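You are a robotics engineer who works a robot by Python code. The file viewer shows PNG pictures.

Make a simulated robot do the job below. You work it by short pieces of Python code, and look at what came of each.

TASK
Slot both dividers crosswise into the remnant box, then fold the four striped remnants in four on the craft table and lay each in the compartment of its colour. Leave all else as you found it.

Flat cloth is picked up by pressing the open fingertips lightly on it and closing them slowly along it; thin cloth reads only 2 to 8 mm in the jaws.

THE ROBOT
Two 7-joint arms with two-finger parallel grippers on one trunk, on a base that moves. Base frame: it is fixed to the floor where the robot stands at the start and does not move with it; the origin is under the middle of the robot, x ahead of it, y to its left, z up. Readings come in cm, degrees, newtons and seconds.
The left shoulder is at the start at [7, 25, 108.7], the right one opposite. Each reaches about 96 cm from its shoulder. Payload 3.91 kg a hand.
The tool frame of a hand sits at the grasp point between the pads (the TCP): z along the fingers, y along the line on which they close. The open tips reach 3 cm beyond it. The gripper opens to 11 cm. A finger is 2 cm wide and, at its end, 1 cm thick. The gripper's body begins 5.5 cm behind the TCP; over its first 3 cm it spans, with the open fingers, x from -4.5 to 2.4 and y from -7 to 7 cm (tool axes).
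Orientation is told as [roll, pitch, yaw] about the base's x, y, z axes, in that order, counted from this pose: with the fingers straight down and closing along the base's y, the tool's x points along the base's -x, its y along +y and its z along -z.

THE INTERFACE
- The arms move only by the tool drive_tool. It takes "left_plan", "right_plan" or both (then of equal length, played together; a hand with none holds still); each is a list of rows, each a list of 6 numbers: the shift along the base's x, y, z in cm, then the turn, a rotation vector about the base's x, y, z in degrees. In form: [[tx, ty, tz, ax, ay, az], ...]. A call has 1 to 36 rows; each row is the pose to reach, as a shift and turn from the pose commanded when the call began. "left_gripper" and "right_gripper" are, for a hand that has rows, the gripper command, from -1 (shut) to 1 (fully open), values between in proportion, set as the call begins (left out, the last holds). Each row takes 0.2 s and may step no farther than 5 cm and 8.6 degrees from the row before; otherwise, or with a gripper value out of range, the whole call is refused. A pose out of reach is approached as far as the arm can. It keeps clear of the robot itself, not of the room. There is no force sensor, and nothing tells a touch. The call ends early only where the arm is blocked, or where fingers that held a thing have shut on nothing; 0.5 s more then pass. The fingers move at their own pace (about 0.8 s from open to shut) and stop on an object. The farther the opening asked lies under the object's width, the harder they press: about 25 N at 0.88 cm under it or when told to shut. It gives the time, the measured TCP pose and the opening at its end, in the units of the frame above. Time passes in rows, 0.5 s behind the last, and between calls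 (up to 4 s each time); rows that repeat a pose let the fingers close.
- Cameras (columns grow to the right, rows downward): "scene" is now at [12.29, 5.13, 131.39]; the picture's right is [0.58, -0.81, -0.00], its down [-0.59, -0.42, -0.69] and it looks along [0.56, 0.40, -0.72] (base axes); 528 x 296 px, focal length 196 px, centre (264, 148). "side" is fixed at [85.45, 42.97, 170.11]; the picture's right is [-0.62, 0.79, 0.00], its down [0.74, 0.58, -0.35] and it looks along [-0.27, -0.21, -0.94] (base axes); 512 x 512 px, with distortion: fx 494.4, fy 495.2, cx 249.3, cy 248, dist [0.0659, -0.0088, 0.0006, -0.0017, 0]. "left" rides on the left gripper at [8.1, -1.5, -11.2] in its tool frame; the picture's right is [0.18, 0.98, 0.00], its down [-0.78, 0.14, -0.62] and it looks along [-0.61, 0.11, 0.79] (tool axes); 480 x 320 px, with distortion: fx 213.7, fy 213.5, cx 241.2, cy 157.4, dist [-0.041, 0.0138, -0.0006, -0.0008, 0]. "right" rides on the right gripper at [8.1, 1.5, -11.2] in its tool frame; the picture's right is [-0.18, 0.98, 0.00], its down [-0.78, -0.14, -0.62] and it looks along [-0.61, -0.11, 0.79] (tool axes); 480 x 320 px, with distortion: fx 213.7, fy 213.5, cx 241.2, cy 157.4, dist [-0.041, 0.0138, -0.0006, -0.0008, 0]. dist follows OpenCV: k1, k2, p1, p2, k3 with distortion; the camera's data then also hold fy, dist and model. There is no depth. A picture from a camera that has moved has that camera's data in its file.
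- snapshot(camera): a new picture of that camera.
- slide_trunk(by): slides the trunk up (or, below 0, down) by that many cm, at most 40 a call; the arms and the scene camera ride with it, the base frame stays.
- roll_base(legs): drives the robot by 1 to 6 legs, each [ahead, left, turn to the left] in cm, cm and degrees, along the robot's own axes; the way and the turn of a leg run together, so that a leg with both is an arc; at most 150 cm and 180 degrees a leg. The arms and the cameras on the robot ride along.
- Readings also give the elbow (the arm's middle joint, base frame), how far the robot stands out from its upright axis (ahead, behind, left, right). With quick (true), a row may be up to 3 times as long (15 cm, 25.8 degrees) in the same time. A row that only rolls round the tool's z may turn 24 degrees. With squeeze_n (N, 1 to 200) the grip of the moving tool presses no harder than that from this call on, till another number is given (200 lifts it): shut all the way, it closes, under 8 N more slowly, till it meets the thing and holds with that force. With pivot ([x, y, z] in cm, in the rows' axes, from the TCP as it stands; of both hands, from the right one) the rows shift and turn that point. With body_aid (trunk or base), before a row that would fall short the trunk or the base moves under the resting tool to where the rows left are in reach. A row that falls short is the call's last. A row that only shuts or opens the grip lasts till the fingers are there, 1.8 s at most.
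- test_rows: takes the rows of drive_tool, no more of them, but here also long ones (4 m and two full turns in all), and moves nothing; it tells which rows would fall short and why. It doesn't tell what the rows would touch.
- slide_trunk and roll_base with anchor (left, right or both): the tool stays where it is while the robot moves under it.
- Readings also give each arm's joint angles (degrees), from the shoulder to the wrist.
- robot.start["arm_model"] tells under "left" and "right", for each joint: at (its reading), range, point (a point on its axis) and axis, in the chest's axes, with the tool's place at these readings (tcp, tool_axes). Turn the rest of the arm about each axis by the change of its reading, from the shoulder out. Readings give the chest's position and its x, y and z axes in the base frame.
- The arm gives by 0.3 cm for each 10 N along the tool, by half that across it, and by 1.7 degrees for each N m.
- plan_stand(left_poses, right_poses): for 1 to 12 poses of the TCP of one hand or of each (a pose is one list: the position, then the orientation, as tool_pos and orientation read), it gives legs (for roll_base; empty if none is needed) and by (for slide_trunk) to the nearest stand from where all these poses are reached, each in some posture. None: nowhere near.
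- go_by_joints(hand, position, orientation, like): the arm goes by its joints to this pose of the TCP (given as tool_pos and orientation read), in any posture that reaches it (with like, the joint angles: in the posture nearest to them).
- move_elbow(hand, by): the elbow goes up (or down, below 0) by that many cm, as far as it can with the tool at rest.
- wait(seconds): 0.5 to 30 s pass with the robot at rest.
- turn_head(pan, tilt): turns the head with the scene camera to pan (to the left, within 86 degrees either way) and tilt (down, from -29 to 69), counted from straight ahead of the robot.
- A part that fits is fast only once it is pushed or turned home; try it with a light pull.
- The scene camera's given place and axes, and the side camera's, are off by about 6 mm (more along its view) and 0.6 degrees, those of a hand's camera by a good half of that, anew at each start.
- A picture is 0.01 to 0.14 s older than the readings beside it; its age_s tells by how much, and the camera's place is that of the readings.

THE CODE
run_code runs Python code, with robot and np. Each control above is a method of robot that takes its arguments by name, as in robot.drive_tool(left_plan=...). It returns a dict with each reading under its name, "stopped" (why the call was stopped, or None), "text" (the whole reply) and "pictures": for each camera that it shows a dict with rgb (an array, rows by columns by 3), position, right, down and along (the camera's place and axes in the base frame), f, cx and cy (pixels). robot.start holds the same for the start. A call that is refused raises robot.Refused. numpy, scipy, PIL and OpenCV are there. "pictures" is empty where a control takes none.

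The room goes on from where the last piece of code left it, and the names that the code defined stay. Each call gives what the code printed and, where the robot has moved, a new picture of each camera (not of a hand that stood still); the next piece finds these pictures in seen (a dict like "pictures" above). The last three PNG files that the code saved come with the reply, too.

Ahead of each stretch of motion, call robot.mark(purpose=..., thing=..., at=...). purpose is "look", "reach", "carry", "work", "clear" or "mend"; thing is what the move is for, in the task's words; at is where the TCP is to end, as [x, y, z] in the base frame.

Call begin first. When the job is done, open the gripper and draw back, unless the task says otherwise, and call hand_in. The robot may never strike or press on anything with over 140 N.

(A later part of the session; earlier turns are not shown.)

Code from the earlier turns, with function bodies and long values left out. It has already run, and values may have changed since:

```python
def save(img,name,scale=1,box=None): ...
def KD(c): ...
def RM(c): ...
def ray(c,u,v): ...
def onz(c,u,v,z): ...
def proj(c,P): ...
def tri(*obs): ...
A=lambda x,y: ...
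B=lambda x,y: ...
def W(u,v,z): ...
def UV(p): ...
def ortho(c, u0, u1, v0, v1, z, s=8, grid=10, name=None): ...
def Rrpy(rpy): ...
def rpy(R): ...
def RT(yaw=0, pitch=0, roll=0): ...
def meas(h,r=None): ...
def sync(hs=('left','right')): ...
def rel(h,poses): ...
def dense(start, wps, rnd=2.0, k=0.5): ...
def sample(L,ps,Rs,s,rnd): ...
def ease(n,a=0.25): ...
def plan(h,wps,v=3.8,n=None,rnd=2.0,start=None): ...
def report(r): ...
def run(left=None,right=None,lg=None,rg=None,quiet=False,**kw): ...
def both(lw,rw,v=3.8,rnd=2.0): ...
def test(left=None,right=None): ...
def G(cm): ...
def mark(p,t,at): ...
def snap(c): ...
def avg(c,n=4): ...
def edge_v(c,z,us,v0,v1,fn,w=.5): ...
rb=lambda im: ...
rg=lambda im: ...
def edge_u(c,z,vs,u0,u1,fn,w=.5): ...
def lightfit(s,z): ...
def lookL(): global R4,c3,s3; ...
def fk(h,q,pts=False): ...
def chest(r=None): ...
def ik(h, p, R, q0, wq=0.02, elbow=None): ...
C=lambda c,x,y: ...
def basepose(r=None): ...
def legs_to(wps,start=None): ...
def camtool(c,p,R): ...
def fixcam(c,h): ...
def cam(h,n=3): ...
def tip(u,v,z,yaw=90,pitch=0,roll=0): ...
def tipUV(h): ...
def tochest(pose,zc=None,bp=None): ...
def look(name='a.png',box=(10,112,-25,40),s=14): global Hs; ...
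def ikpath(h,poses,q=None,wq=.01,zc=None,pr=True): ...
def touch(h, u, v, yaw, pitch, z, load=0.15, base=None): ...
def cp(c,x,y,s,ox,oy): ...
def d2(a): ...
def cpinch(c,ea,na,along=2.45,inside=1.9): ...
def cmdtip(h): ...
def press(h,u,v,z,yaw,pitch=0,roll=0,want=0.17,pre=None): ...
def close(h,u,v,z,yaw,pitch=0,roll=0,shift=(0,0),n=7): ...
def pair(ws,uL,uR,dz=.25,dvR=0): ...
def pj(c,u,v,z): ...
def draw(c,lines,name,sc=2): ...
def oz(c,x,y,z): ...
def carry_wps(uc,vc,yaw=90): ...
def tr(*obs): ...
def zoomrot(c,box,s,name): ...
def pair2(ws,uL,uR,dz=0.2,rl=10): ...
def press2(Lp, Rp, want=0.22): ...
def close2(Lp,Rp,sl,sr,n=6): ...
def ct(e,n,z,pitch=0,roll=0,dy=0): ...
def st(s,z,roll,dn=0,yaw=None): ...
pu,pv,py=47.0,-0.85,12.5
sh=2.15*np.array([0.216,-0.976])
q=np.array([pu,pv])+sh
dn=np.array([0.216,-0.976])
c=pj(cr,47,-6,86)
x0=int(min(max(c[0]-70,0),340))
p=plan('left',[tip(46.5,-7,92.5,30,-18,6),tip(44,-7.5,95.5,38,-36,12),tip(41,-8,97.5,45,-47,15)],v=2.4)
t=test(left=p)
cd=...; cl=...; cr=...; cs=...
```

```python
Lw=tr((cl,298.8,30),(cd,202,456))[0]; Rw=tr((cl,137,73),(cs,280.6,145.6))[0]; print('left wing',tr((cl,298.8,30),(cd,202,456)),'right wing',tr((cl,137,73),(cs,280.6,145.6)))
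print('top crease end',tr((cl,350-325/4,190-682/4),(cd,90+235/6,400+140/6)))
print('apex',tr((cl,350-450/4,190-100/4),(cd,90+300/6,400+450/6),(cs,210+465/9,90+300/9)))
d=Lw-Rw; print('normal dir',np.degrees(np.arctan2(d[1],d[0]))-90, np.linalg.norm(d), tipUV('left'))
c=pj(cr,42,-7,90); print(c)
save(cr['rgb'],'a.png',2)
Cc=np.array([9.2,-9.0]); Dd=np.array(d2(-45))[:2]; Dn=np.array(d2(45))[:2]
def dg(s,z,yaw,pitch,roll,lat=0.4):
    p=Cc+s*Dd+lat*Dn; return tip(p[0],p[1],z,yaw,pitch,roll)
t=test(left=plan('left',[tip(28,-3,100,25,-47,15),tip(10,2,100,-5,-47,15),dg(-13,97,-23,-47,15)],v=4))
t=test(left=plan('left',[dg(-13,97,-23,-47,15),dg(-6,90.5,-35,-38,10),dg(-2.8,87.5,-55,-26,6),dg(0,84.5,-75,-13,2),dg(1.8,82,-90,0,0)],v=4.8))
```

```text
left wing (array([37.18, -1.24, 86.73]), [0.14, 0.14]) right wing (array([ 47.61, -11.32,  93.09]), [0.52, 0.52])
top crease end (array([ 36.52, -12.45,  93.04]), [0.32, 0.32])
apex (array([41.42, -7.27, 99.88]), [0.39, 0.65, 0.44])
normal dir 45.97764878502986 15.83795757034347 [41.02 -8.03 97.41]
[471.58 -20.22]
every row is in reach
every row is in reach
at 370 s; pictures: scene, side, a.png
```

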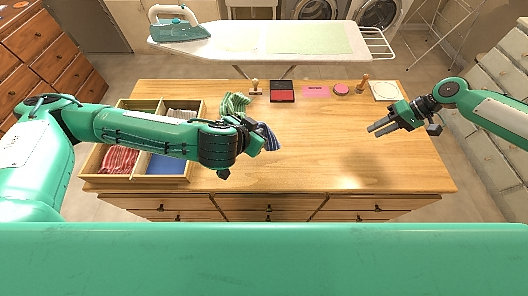

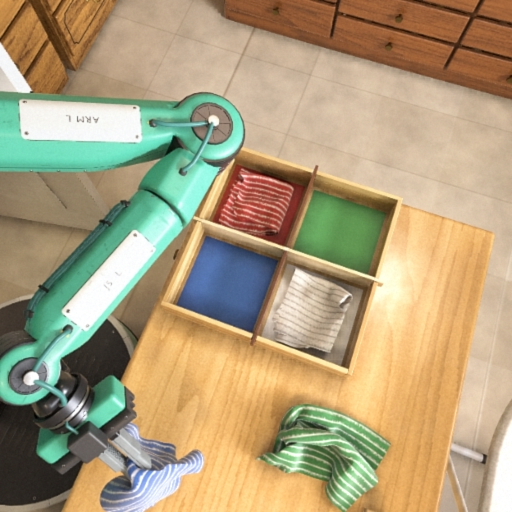

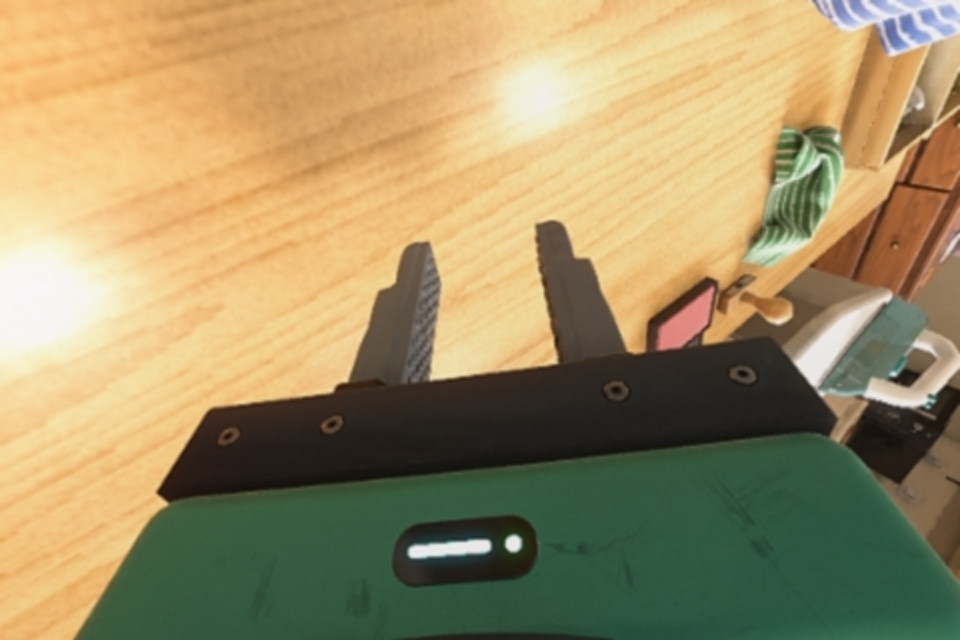

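```python
mark('carry','blue remnant',W(10.8,-10,85))
p=plan('left',[tip(31,-5,101,25,-47,14),tip(14,0,101.5,-12,-47,12),dg(-15.5,99,-45,-47,10,lat=0)],v=3.4)
p2=plan('left',[dg(-11,95.5,-45,-45,8,lat=0),dg(-6.5,91.5,-52,-38,6,lat=0),dg(-3,88,-64,-27,4),dg(0,84.7,-78,-13,2),dg(1.8,82.3,-90,0,0)],start=p[-1],v=4)
t=test(left=p+p2); print(len(p),len(p2))
if 'every row' in t['text']:
    r=run(left=p)
    cl=cam('left'); cs=cam('scene'); cd=cam('side')
    save(cl['rgb'][::-1,::-1],'a.png',2); save(cs['rgb'],'b.png',7,(80,70,220,190)); save(cd['rgb'],'c.png',3,(140,130,420,400))
```

```text
every row is in reach
18 12
left UV [ -3.61   3.11 100.9 ] rpy [  9.7 -47.5 -27.1] open 0.99 err [ 0.05  0.01 -0.11] J [83.0, 58.9, -91.6, 62.7, 133.0, -104.5, -124.6]
right UV [80.62 -2.99 91.94] rpy [ 35.2  -0.2 107.4] open 3.78 err [-0.1  -0.02 -0.02] J [53.8, 73.6, -67.4, 99.4, 112.7, -66.6, 14.9]
stopped: None t 375.1 base [114.11, -10.63, 107.9] chest [114.04, -10.3, 121.91]
at 375 s; pictures: scene, left, side, a.png, b.png, c.png
```

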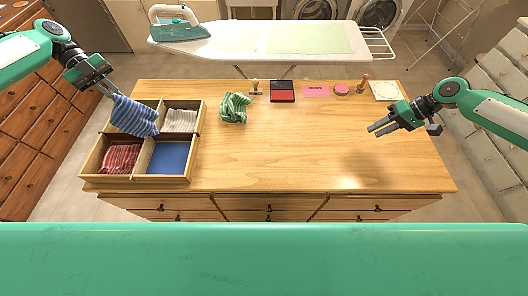

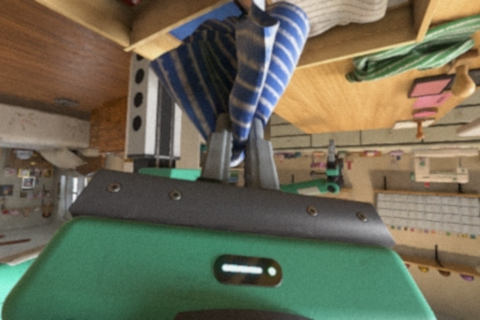

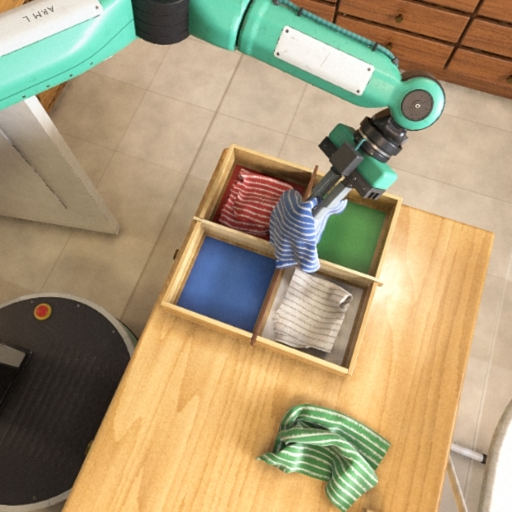

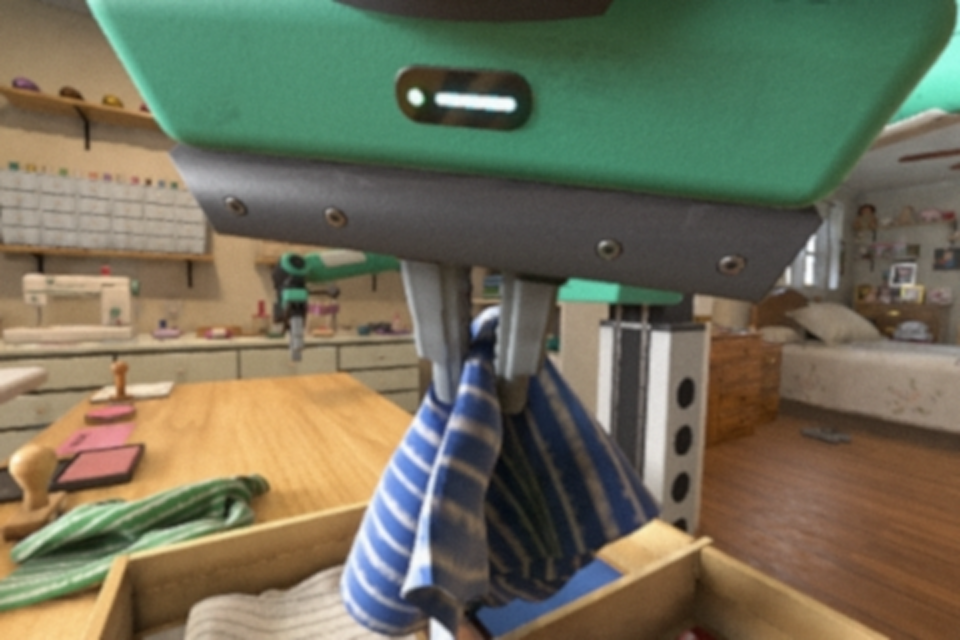

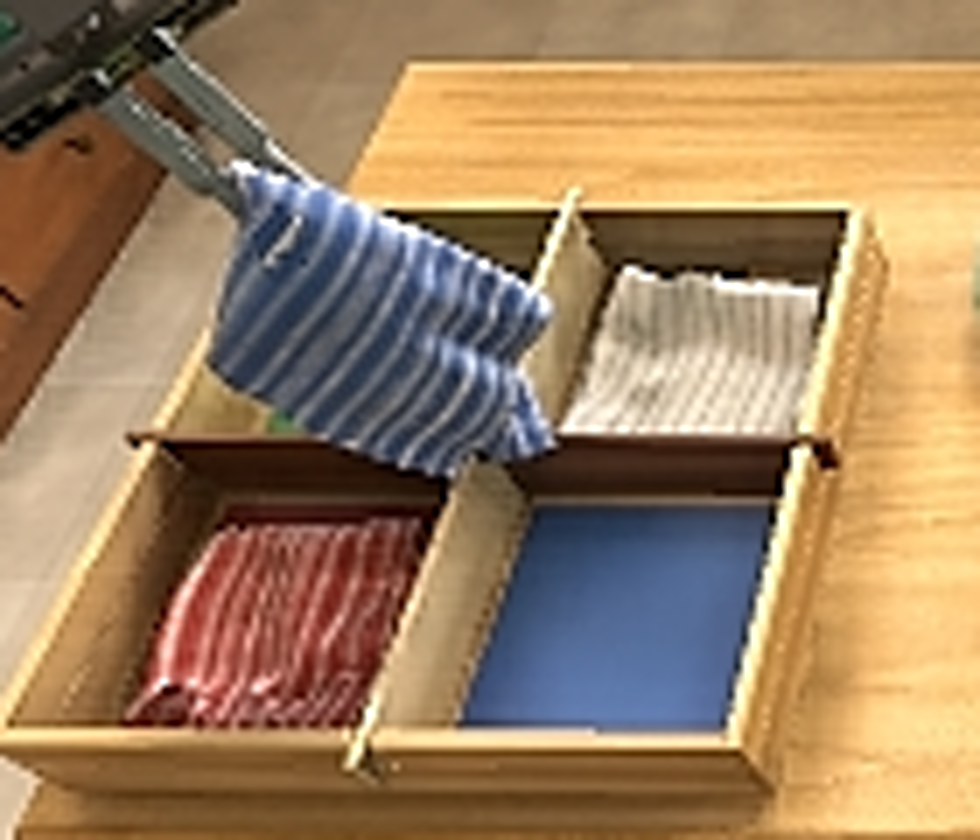

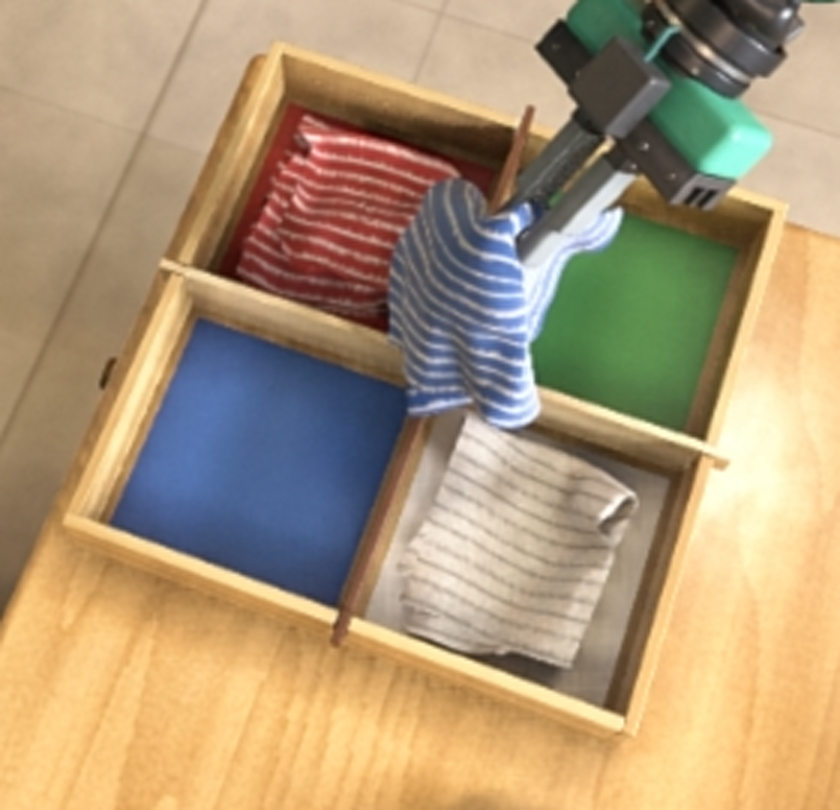

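```python
p=plan('left',[dg(-17,102,-45,-47,10,lat=0),dg(-17.5,100.5,-45,-47,9,lat=0),dg(-16,97,-45,-46,8,lat=0)],v=1.6,rnd=0.8)
p2=plan('left',[dg(-11,95.3,-45,-44,8,lat=0),dg(-6.8,92,-50,-38,6,lat=0),dg(-3.2,88.3,-62,-28,4)],start=p[-1],v=1.8)
t=test(left=p+p2); print(len(p),len(p2))
if 'every row' in t['text']:
    r=run(left=p+p2)
    cl=cam('left'); cs=cam('scene'); cd=cam('side')
    save(cl['rgb'][::-1,::-1],'a.png',2); save(cs['rgb'],'b.png',7,(80,80,220,200)); save(cd['rgb'],'c.png',4,(140,190,380,400))
```

```text
every row is in reach
7 13
left UV [ 6.46 -5.34 90.88] rpy [  3.8 -28.5 -44. ] open 0.99 err [ 0.09 -0.   -0.06] J [80.2, 62.4, -98.3, 95.6, 110.5, -84.6, -121.9]
right UV [80.65 -2.99 91.94] rpy [ 35.2  -0.2 107.5] open 3.78 err [-0.07 -0.01 -0.02] J [53.7, 73.5, -67.4, 99.2, 112.6, -66.4, 14.8]
stopped: None t 379.4 base [114.11, -10.63, 107.9] chest [114.06, -10.35, 122.09]
at 379 s; pictures: scene, left, side, a.png, b.png, c.png
```

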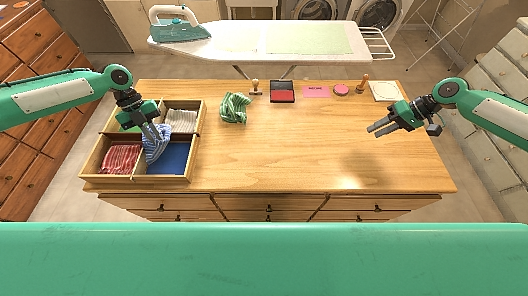

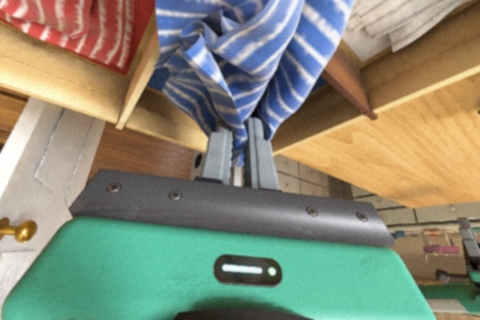

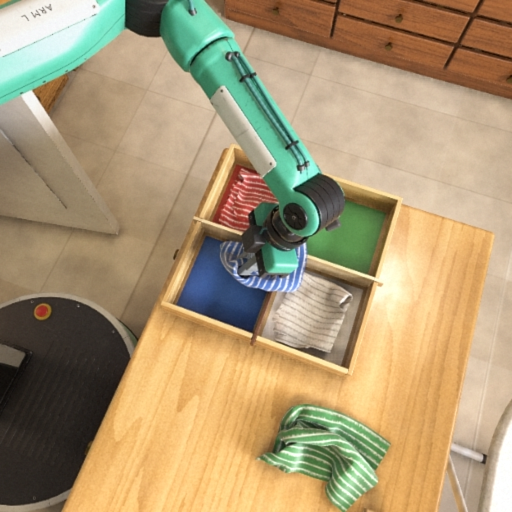

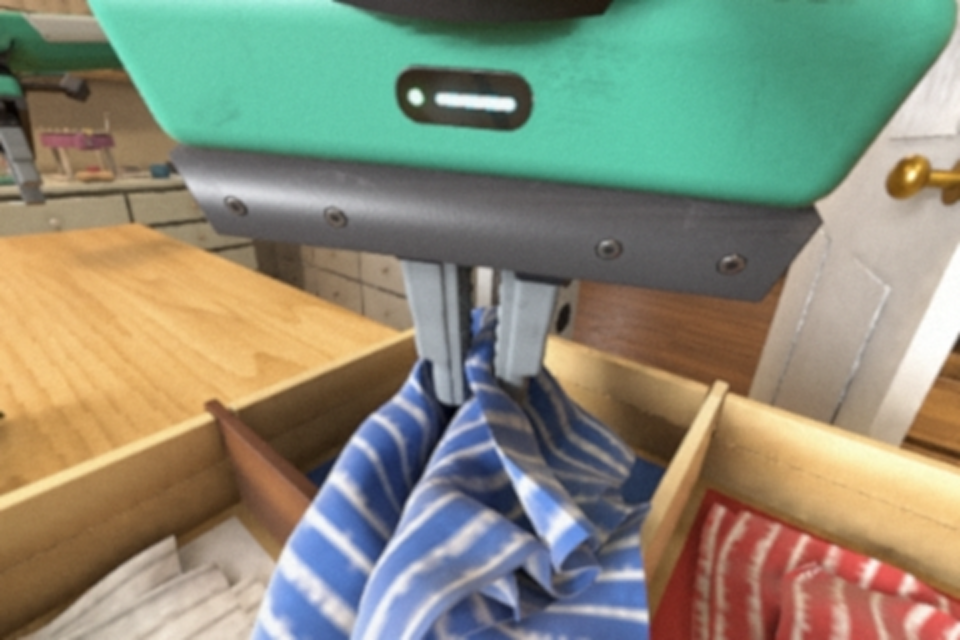

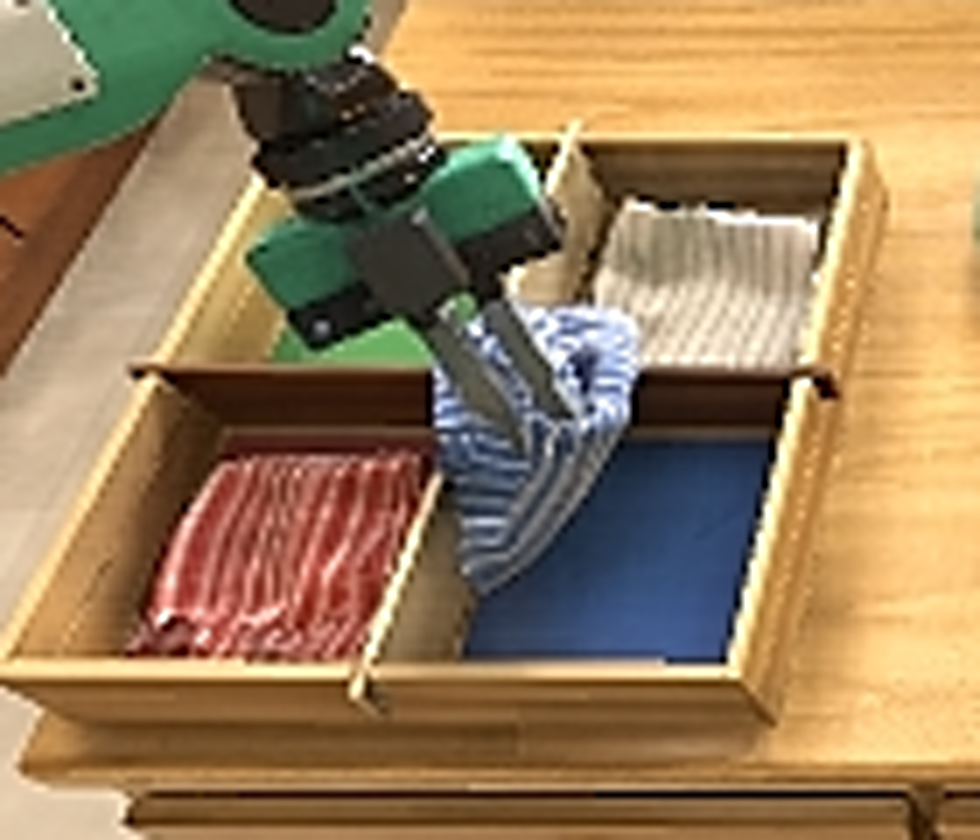

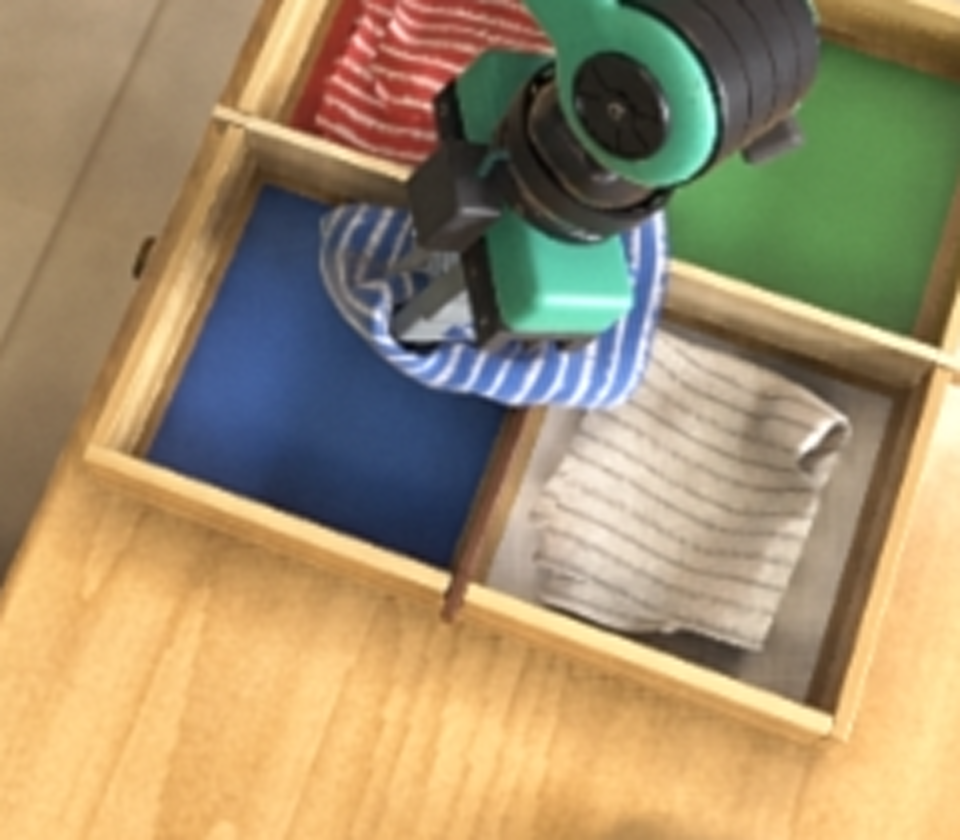

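```python
p=plan('left',[tip(9.5,-9,86,-75,-15,2),tip(12,-11.5,84.3,-88,-3,0)],v=1.5)
t=test(left=p)
if 'every row' in t['text']:
    r=run(left=p)
    cl=cam('left'); cs=cam('scene'); cd=cam('side')
    save(cl['rgb'][::-1,::-1],'a.png',2); save(cs['rgb'],'b.png',9,(110,100,220,200)); save(cd['rgb'],'c.png',4,(140,190,380,400))
```

```text
every row is in reach
left UV [ 12.1  -11.3   87.24] rpy [ -0.1  -3.5 -70.2] open 0.24 err [ 0.08  0.07 -0.06] J [79.8, 63.4, -104.4, 121.0, 76.4, -74.1, -118.4]
right UV [80.65 -2.99 91.92] rpy [ 35.2  -0.2 107.5] open 3.78 err [-0.07 -0.01 -0.04] J [53.7, 73.5, -67.4, 99.2, 112.6, -66.5, 14.8]
stopped: None t 383.1 base [114.11, -10.63, 107.9] chest [114.08, -10.35, 121.99]
at 383 s; pictures: scene, left, side, a.png, b.png, c.png
```

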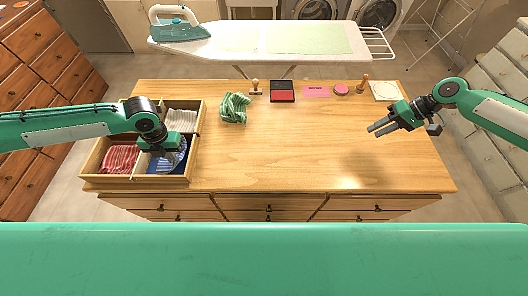

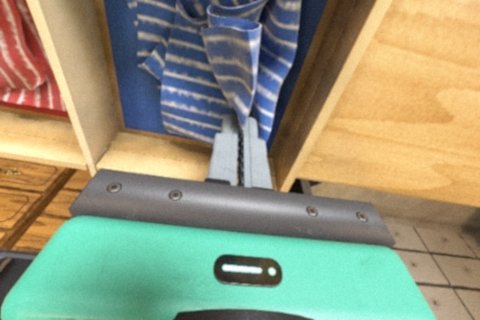

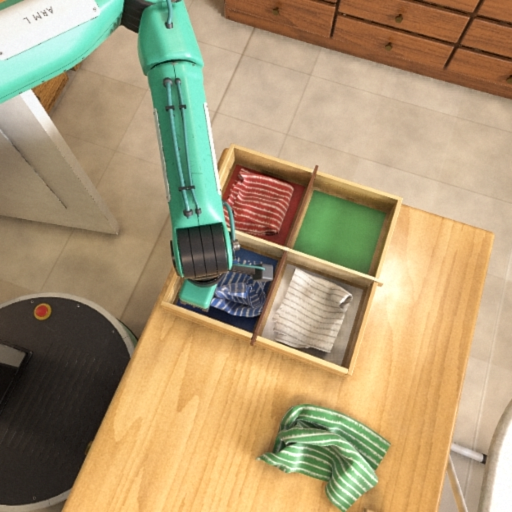

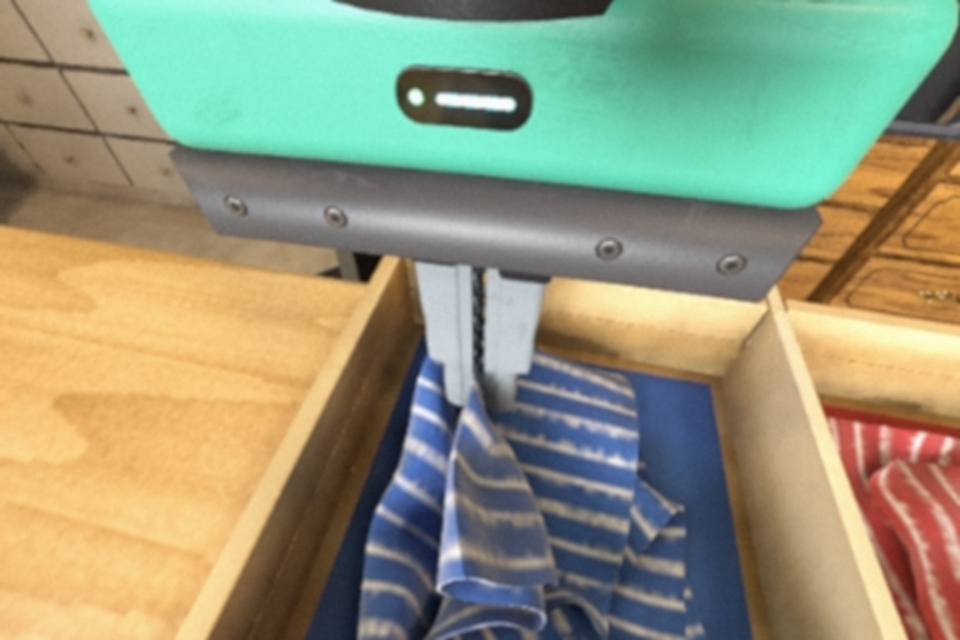

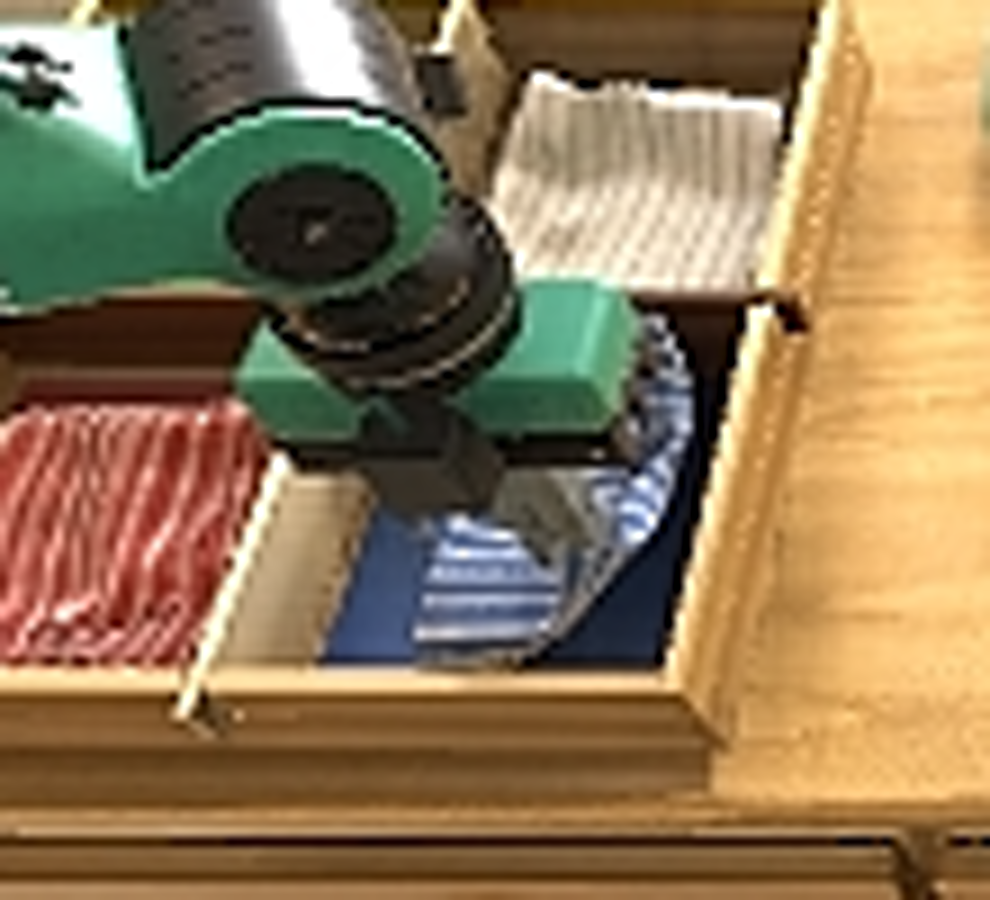

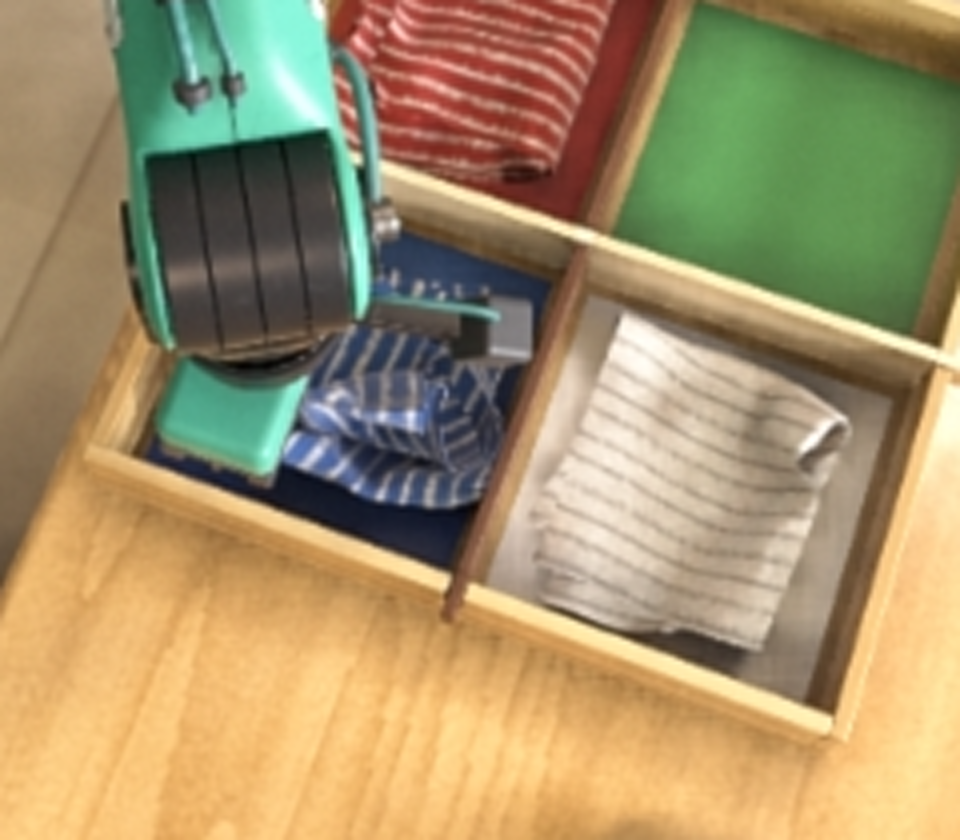

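```python
cl=cam('left',6); cd=cam('side',6)
ortho(cl,-1,20,-20,2,81.3,40,2,'a.png'); ortho(cd,-1,20,-20,2,81.3,40,2,'b.png'); zoomrot(cl,(110,0,330,170),4,'c.png')
```

```text
at 383 s; pictures: a.png, b.png, c.png
```

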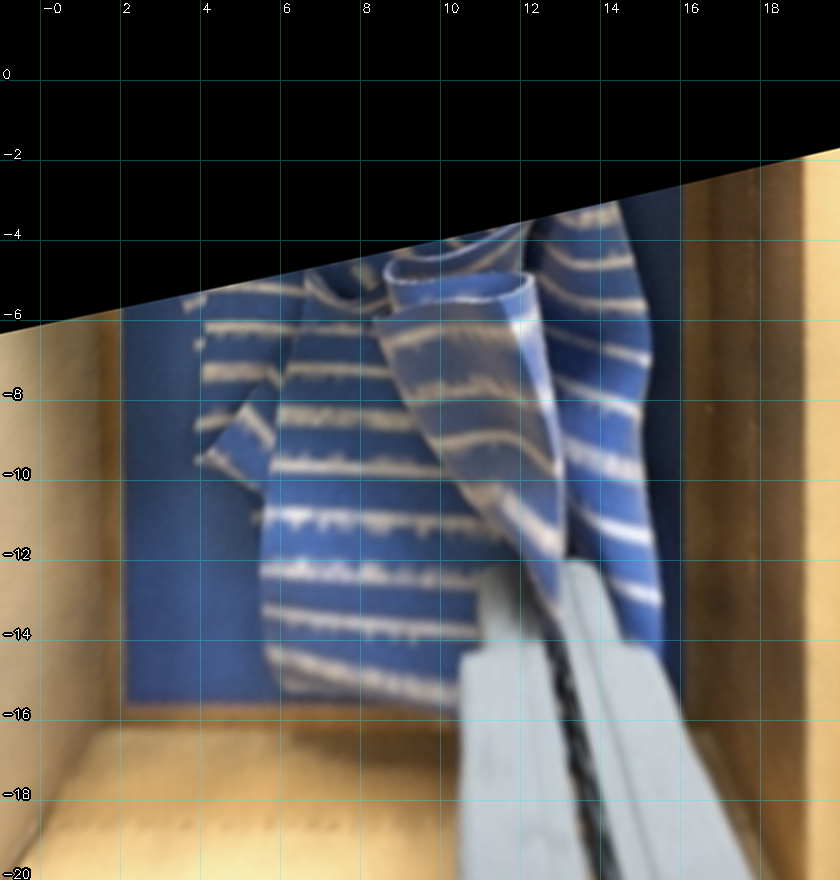

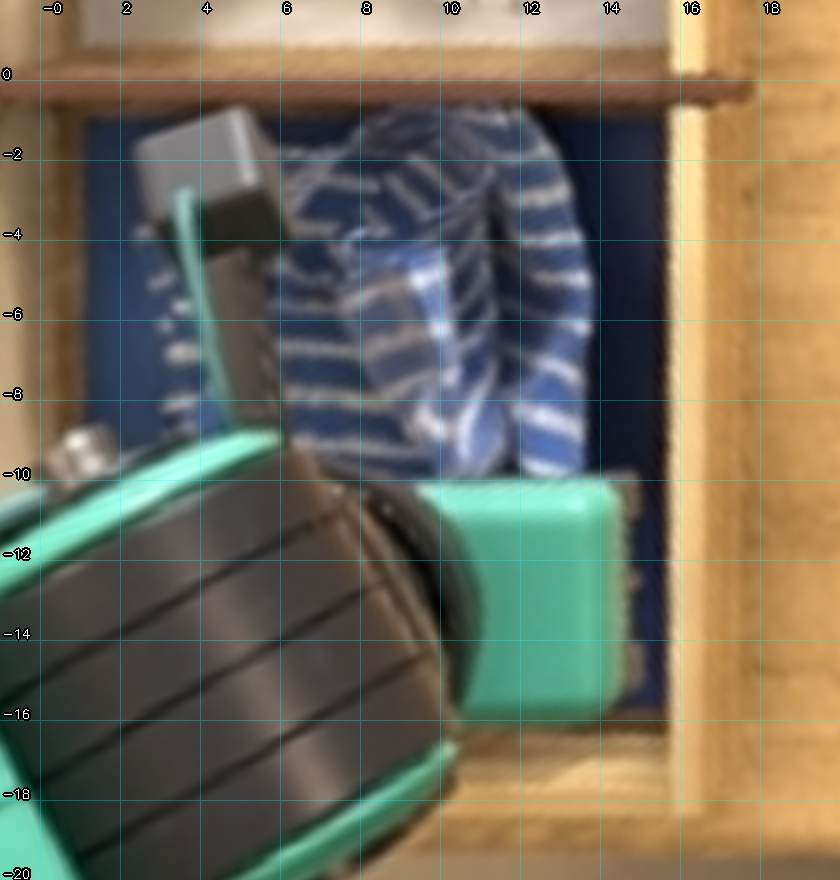

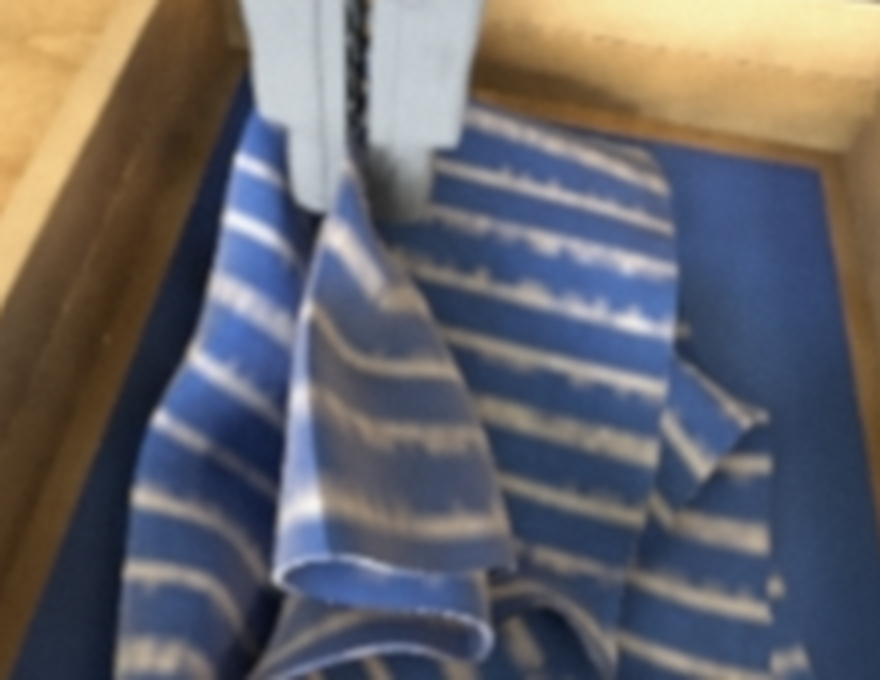

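```python
p=plan('left',[tip(11.9,-11.8,82.9,-90,0,-18)],v=1.0)
e=p[-1]
p2=plan('left',[tip(13.0,-11.8,84.0,-90,0,-18)],start=e,n=3)
p3=plan('left',[tip(13.8,-11.8,87,-90,0,-12),tip(13,-10,93,-75,0,0)],start=p2[-1],v=2.4)
t=test(left=p+p2+p3)
if 'every row' in t['text']:
    r=run(left=p,quiet=True)
    mark('clear','blue remnant',W(13,-10,96))
    r=run(left=[e]+p2+p3,lg=G(2.0))
    cl=cam('left',5); cd=cam('side'); cs=cam('scene')
    ortho(cl,-1,20,-20,2,81.3,40,2,'a.png'); ortho(cd,-1,20,-20,2,81.3,40,2,'b.png'); save(cs['rgb'],'c.png',9,(110,100,220,200))
```

```text
every row is in reach
left UV [ 12.97 -10.02  95.98] rpy [ -0.1  -0.3 -57. ] open 2.05 err [-0.02 -0.03 -0.02] J [86.5, 64.7, -97.9, 125.1, 82.5, -81.8, -104.0]
right UV [80.66 -2.98 91.94] rpy [ 35.2  -0.2 107.5] open 3.78 err [-0.06  0.   -0.02] J [53.7, 73.5, -67.4, 99.2, 112.6, -66.5, 14.8]
stopped: None t 389.5 base [114.11, -10.63, 107.9] chest [114.08, -10.36, 122.06]
at 389 s; pictures: scene, left, side, a.png, b.png, c.png
```

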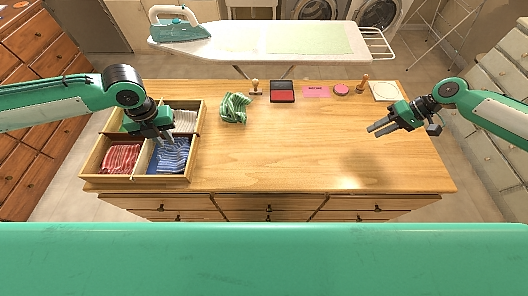

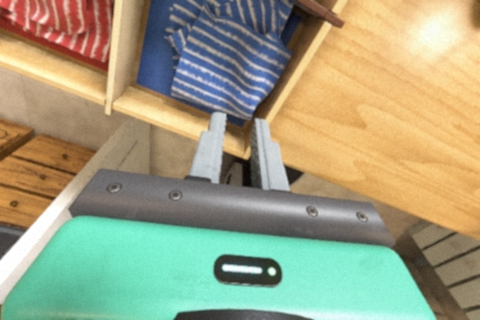

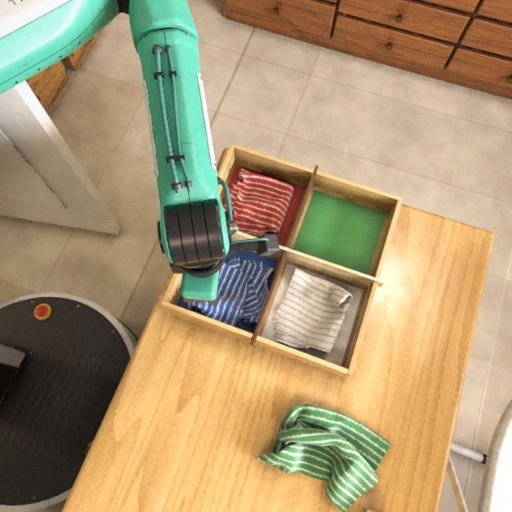

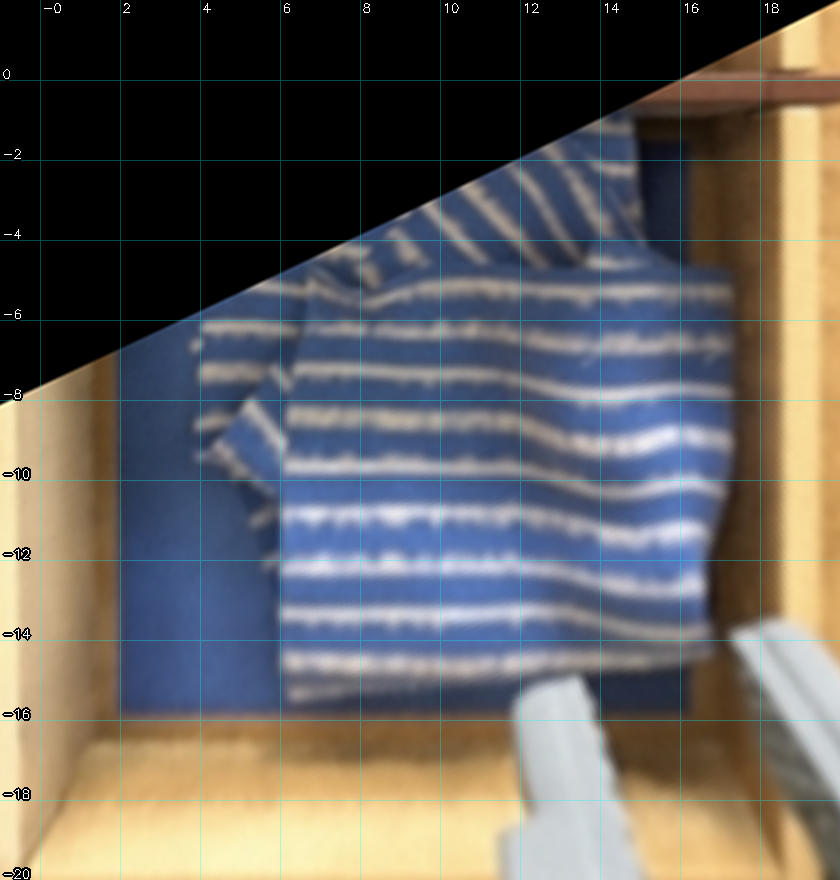

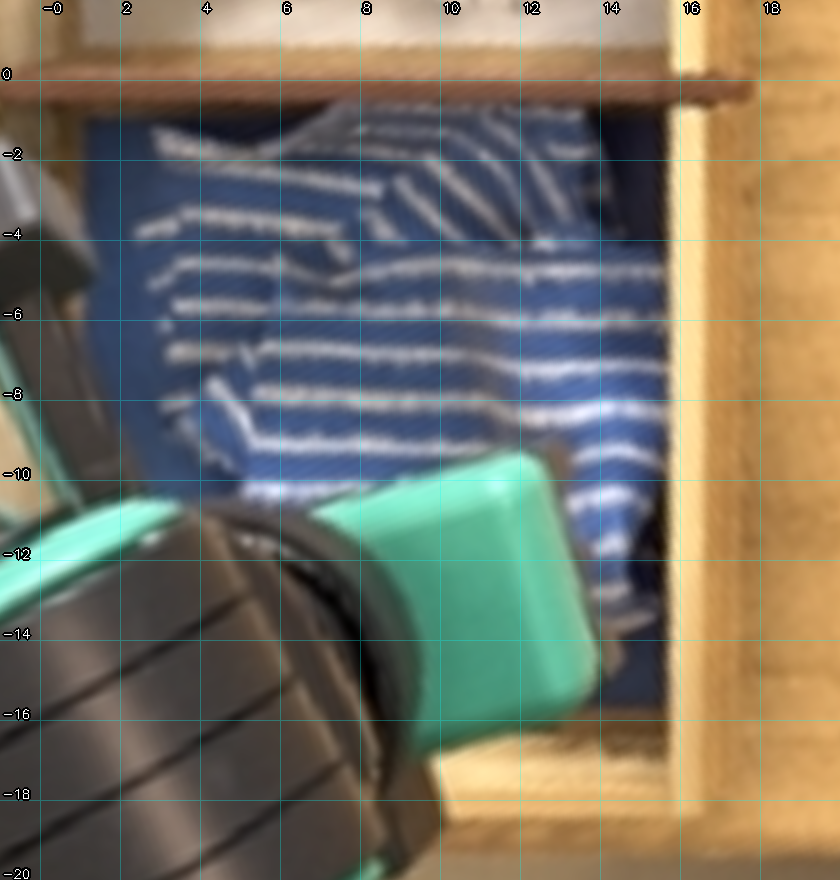

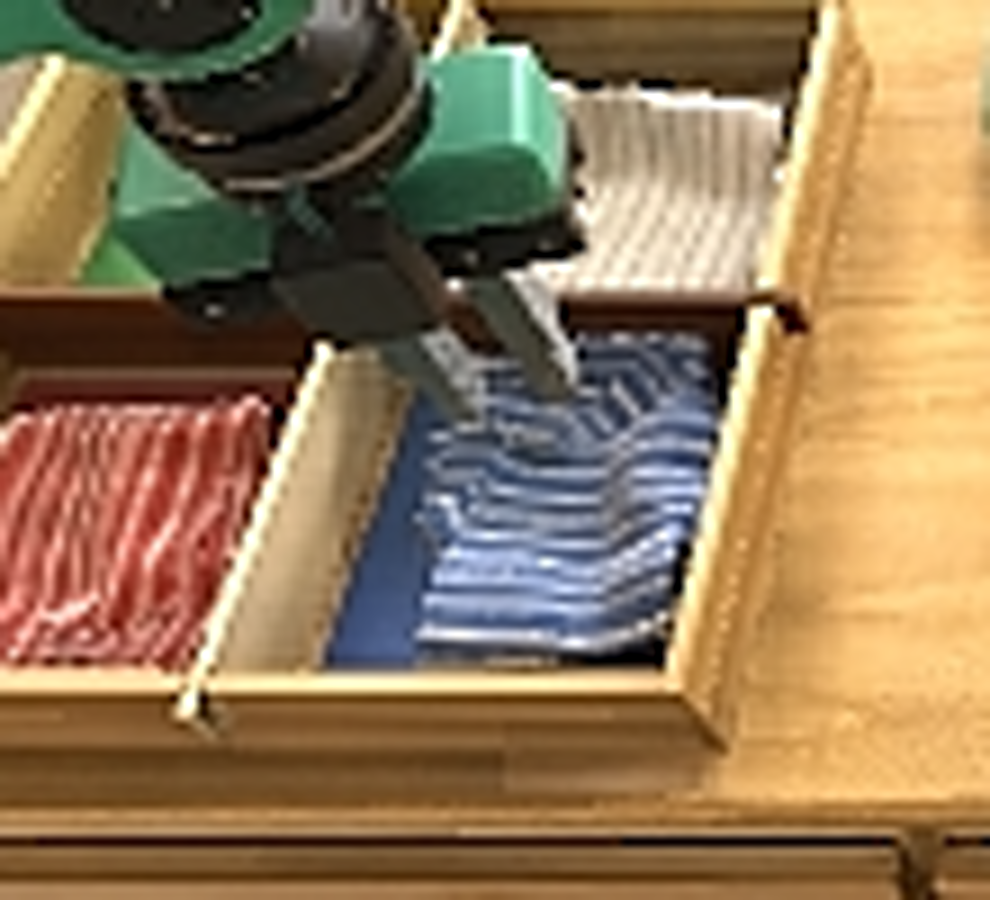

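```python
mark('look','blue remnant',W(13,-3,95))
p=plan('left',[tip(14,-3,91.5,20,8,0)],v=3)
t=test(left=p)
if 'every row' in t['text']:
    r=run(left=p)
    cl=cam('left',6); cd=cam('side',4); cs=cam('scene',4)
    ortho(cl,-1,20,-19,2,81.3,44,2,'a.png'); zoomrot(cl,(80,0,330,170),4,'b.png'); save(cs['rgb'],'c.png',14,(135,125,205,185))
```

```text
every row is in reach
left UV [14.44 -2.87 94.45] rpy [-0.3  7.5 37.9] open 2.05 err [ 0.05  0.   -0.02] J [83.7, 52.9, -95.2, 110.9, 81.4, -89.1, -11.4]
right UV [80.68 -2.98 91.94] rpy [ 35.2  -0.2 107.5] open 3.78 err [-0.04  0.01 -0.02] J [53.7, 73.6, -67.4, 99.3, 112.6, -66.5, 14.9]
stopped: None t 393.8 base [114.11, -10.63, 107.9] chest [114.11, -10.32, 121.98]
at 394 s; pictures: scene, left, side, a.png, b.png, c.png
```

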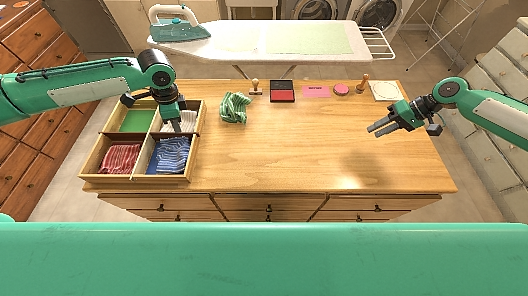

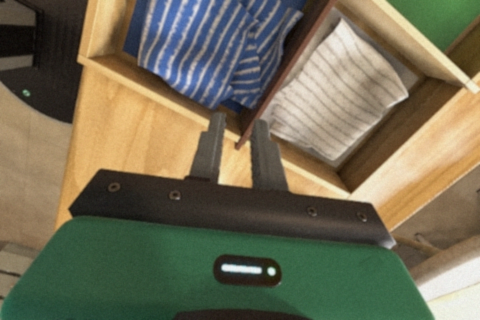

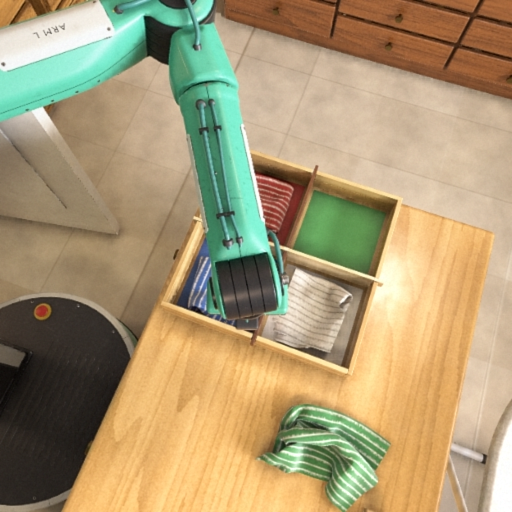

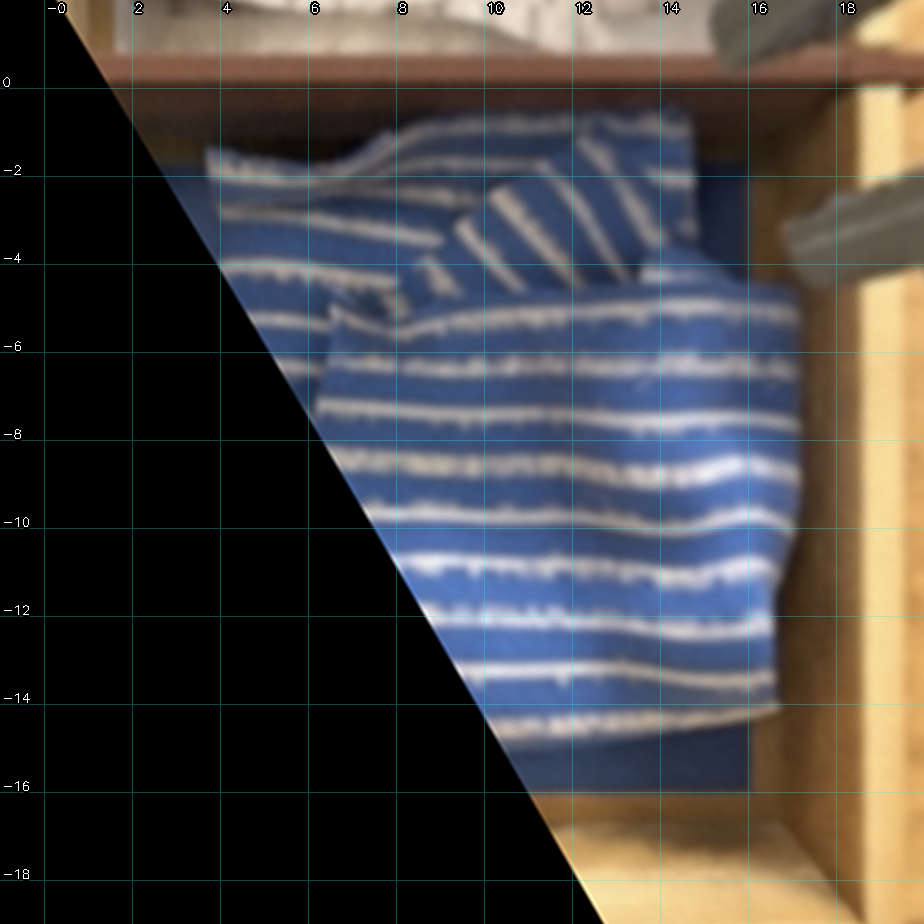

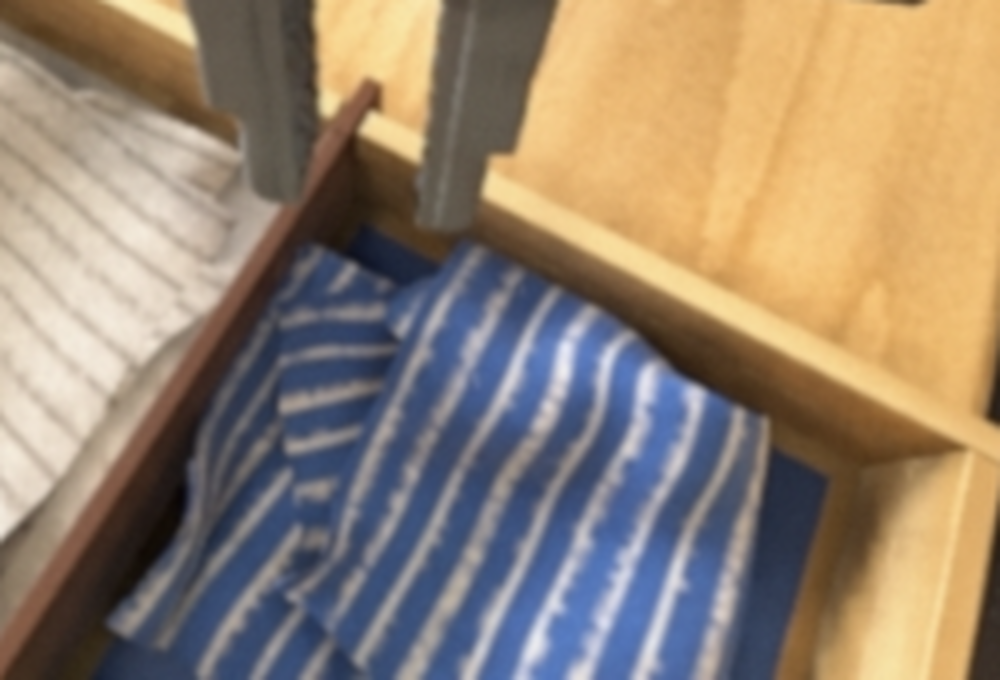

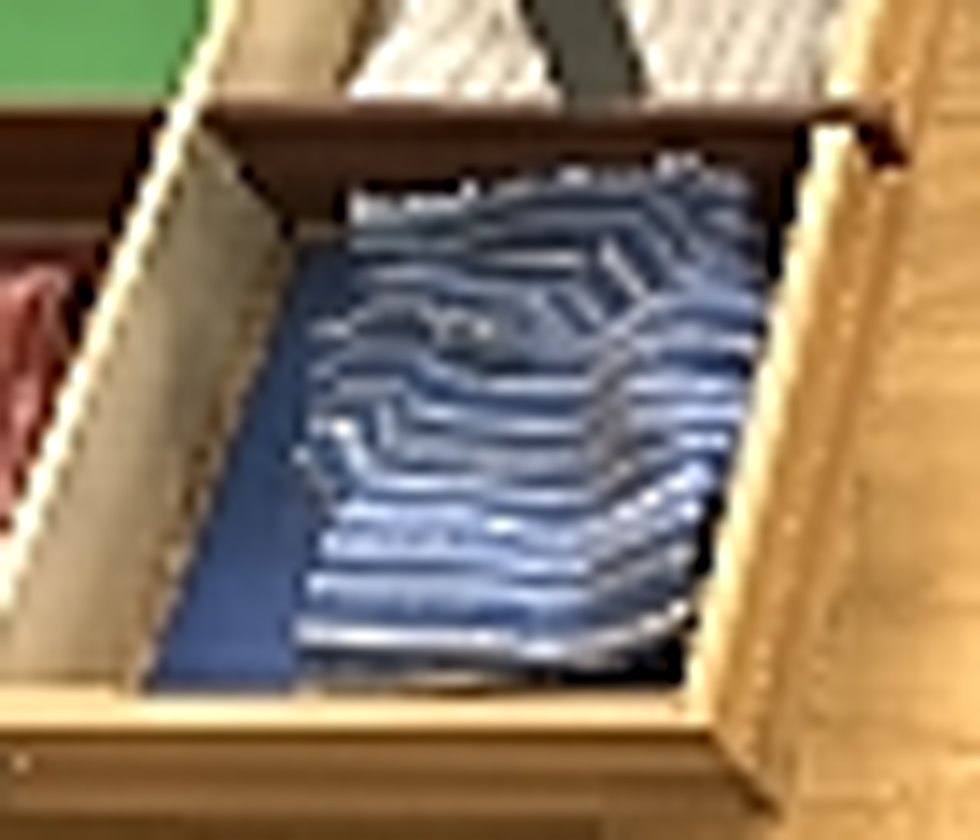

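```python
mark('mend','blue remnant',W(11.6,-3.5,88.5))
p=plan('left',[tip(12.5,-3.8,88.5,65,3,0),tip(11.6,-3.6,86,90,0,0)],v=3)
t=test(left=p)
if 'every row' in t['text']:
    r=run(left=p,lg=G(2.6))
    cl2=cam('left',6); cd=cam('side',4); cs=cam('scene',4)
    ortho(cl2,-1,20,-15,2,81.3,44,2,'a.png'); zoomrot(cl2,(140,20,380,180),4,'b.png')
```

```text
every row is in reach
left UV [11.62 -3.65 88.98] rpy [ -0.2  -0.3 107.9] open 2.64 err [ 0.03 -0.04 -0.02] J [75.3, 59.4, -93.3, 111.0, 76.8, -77.4, 53.1]
right UV [80.65 -3.   91.96] rpy [ 35.2  -0.2 107.5] open 3.78 err [-0.06 -0.02  0.  ] J [53.7, 73.5, -67.4, 99.2, 112.6, -66.5, 14.8]
stopped: None t 397.1 base [114.11, -10.63, 107.9] chest [114.08, -10.33, 122.06]
at 397 s; pictures: scene, left, side, a.png, b.png
```

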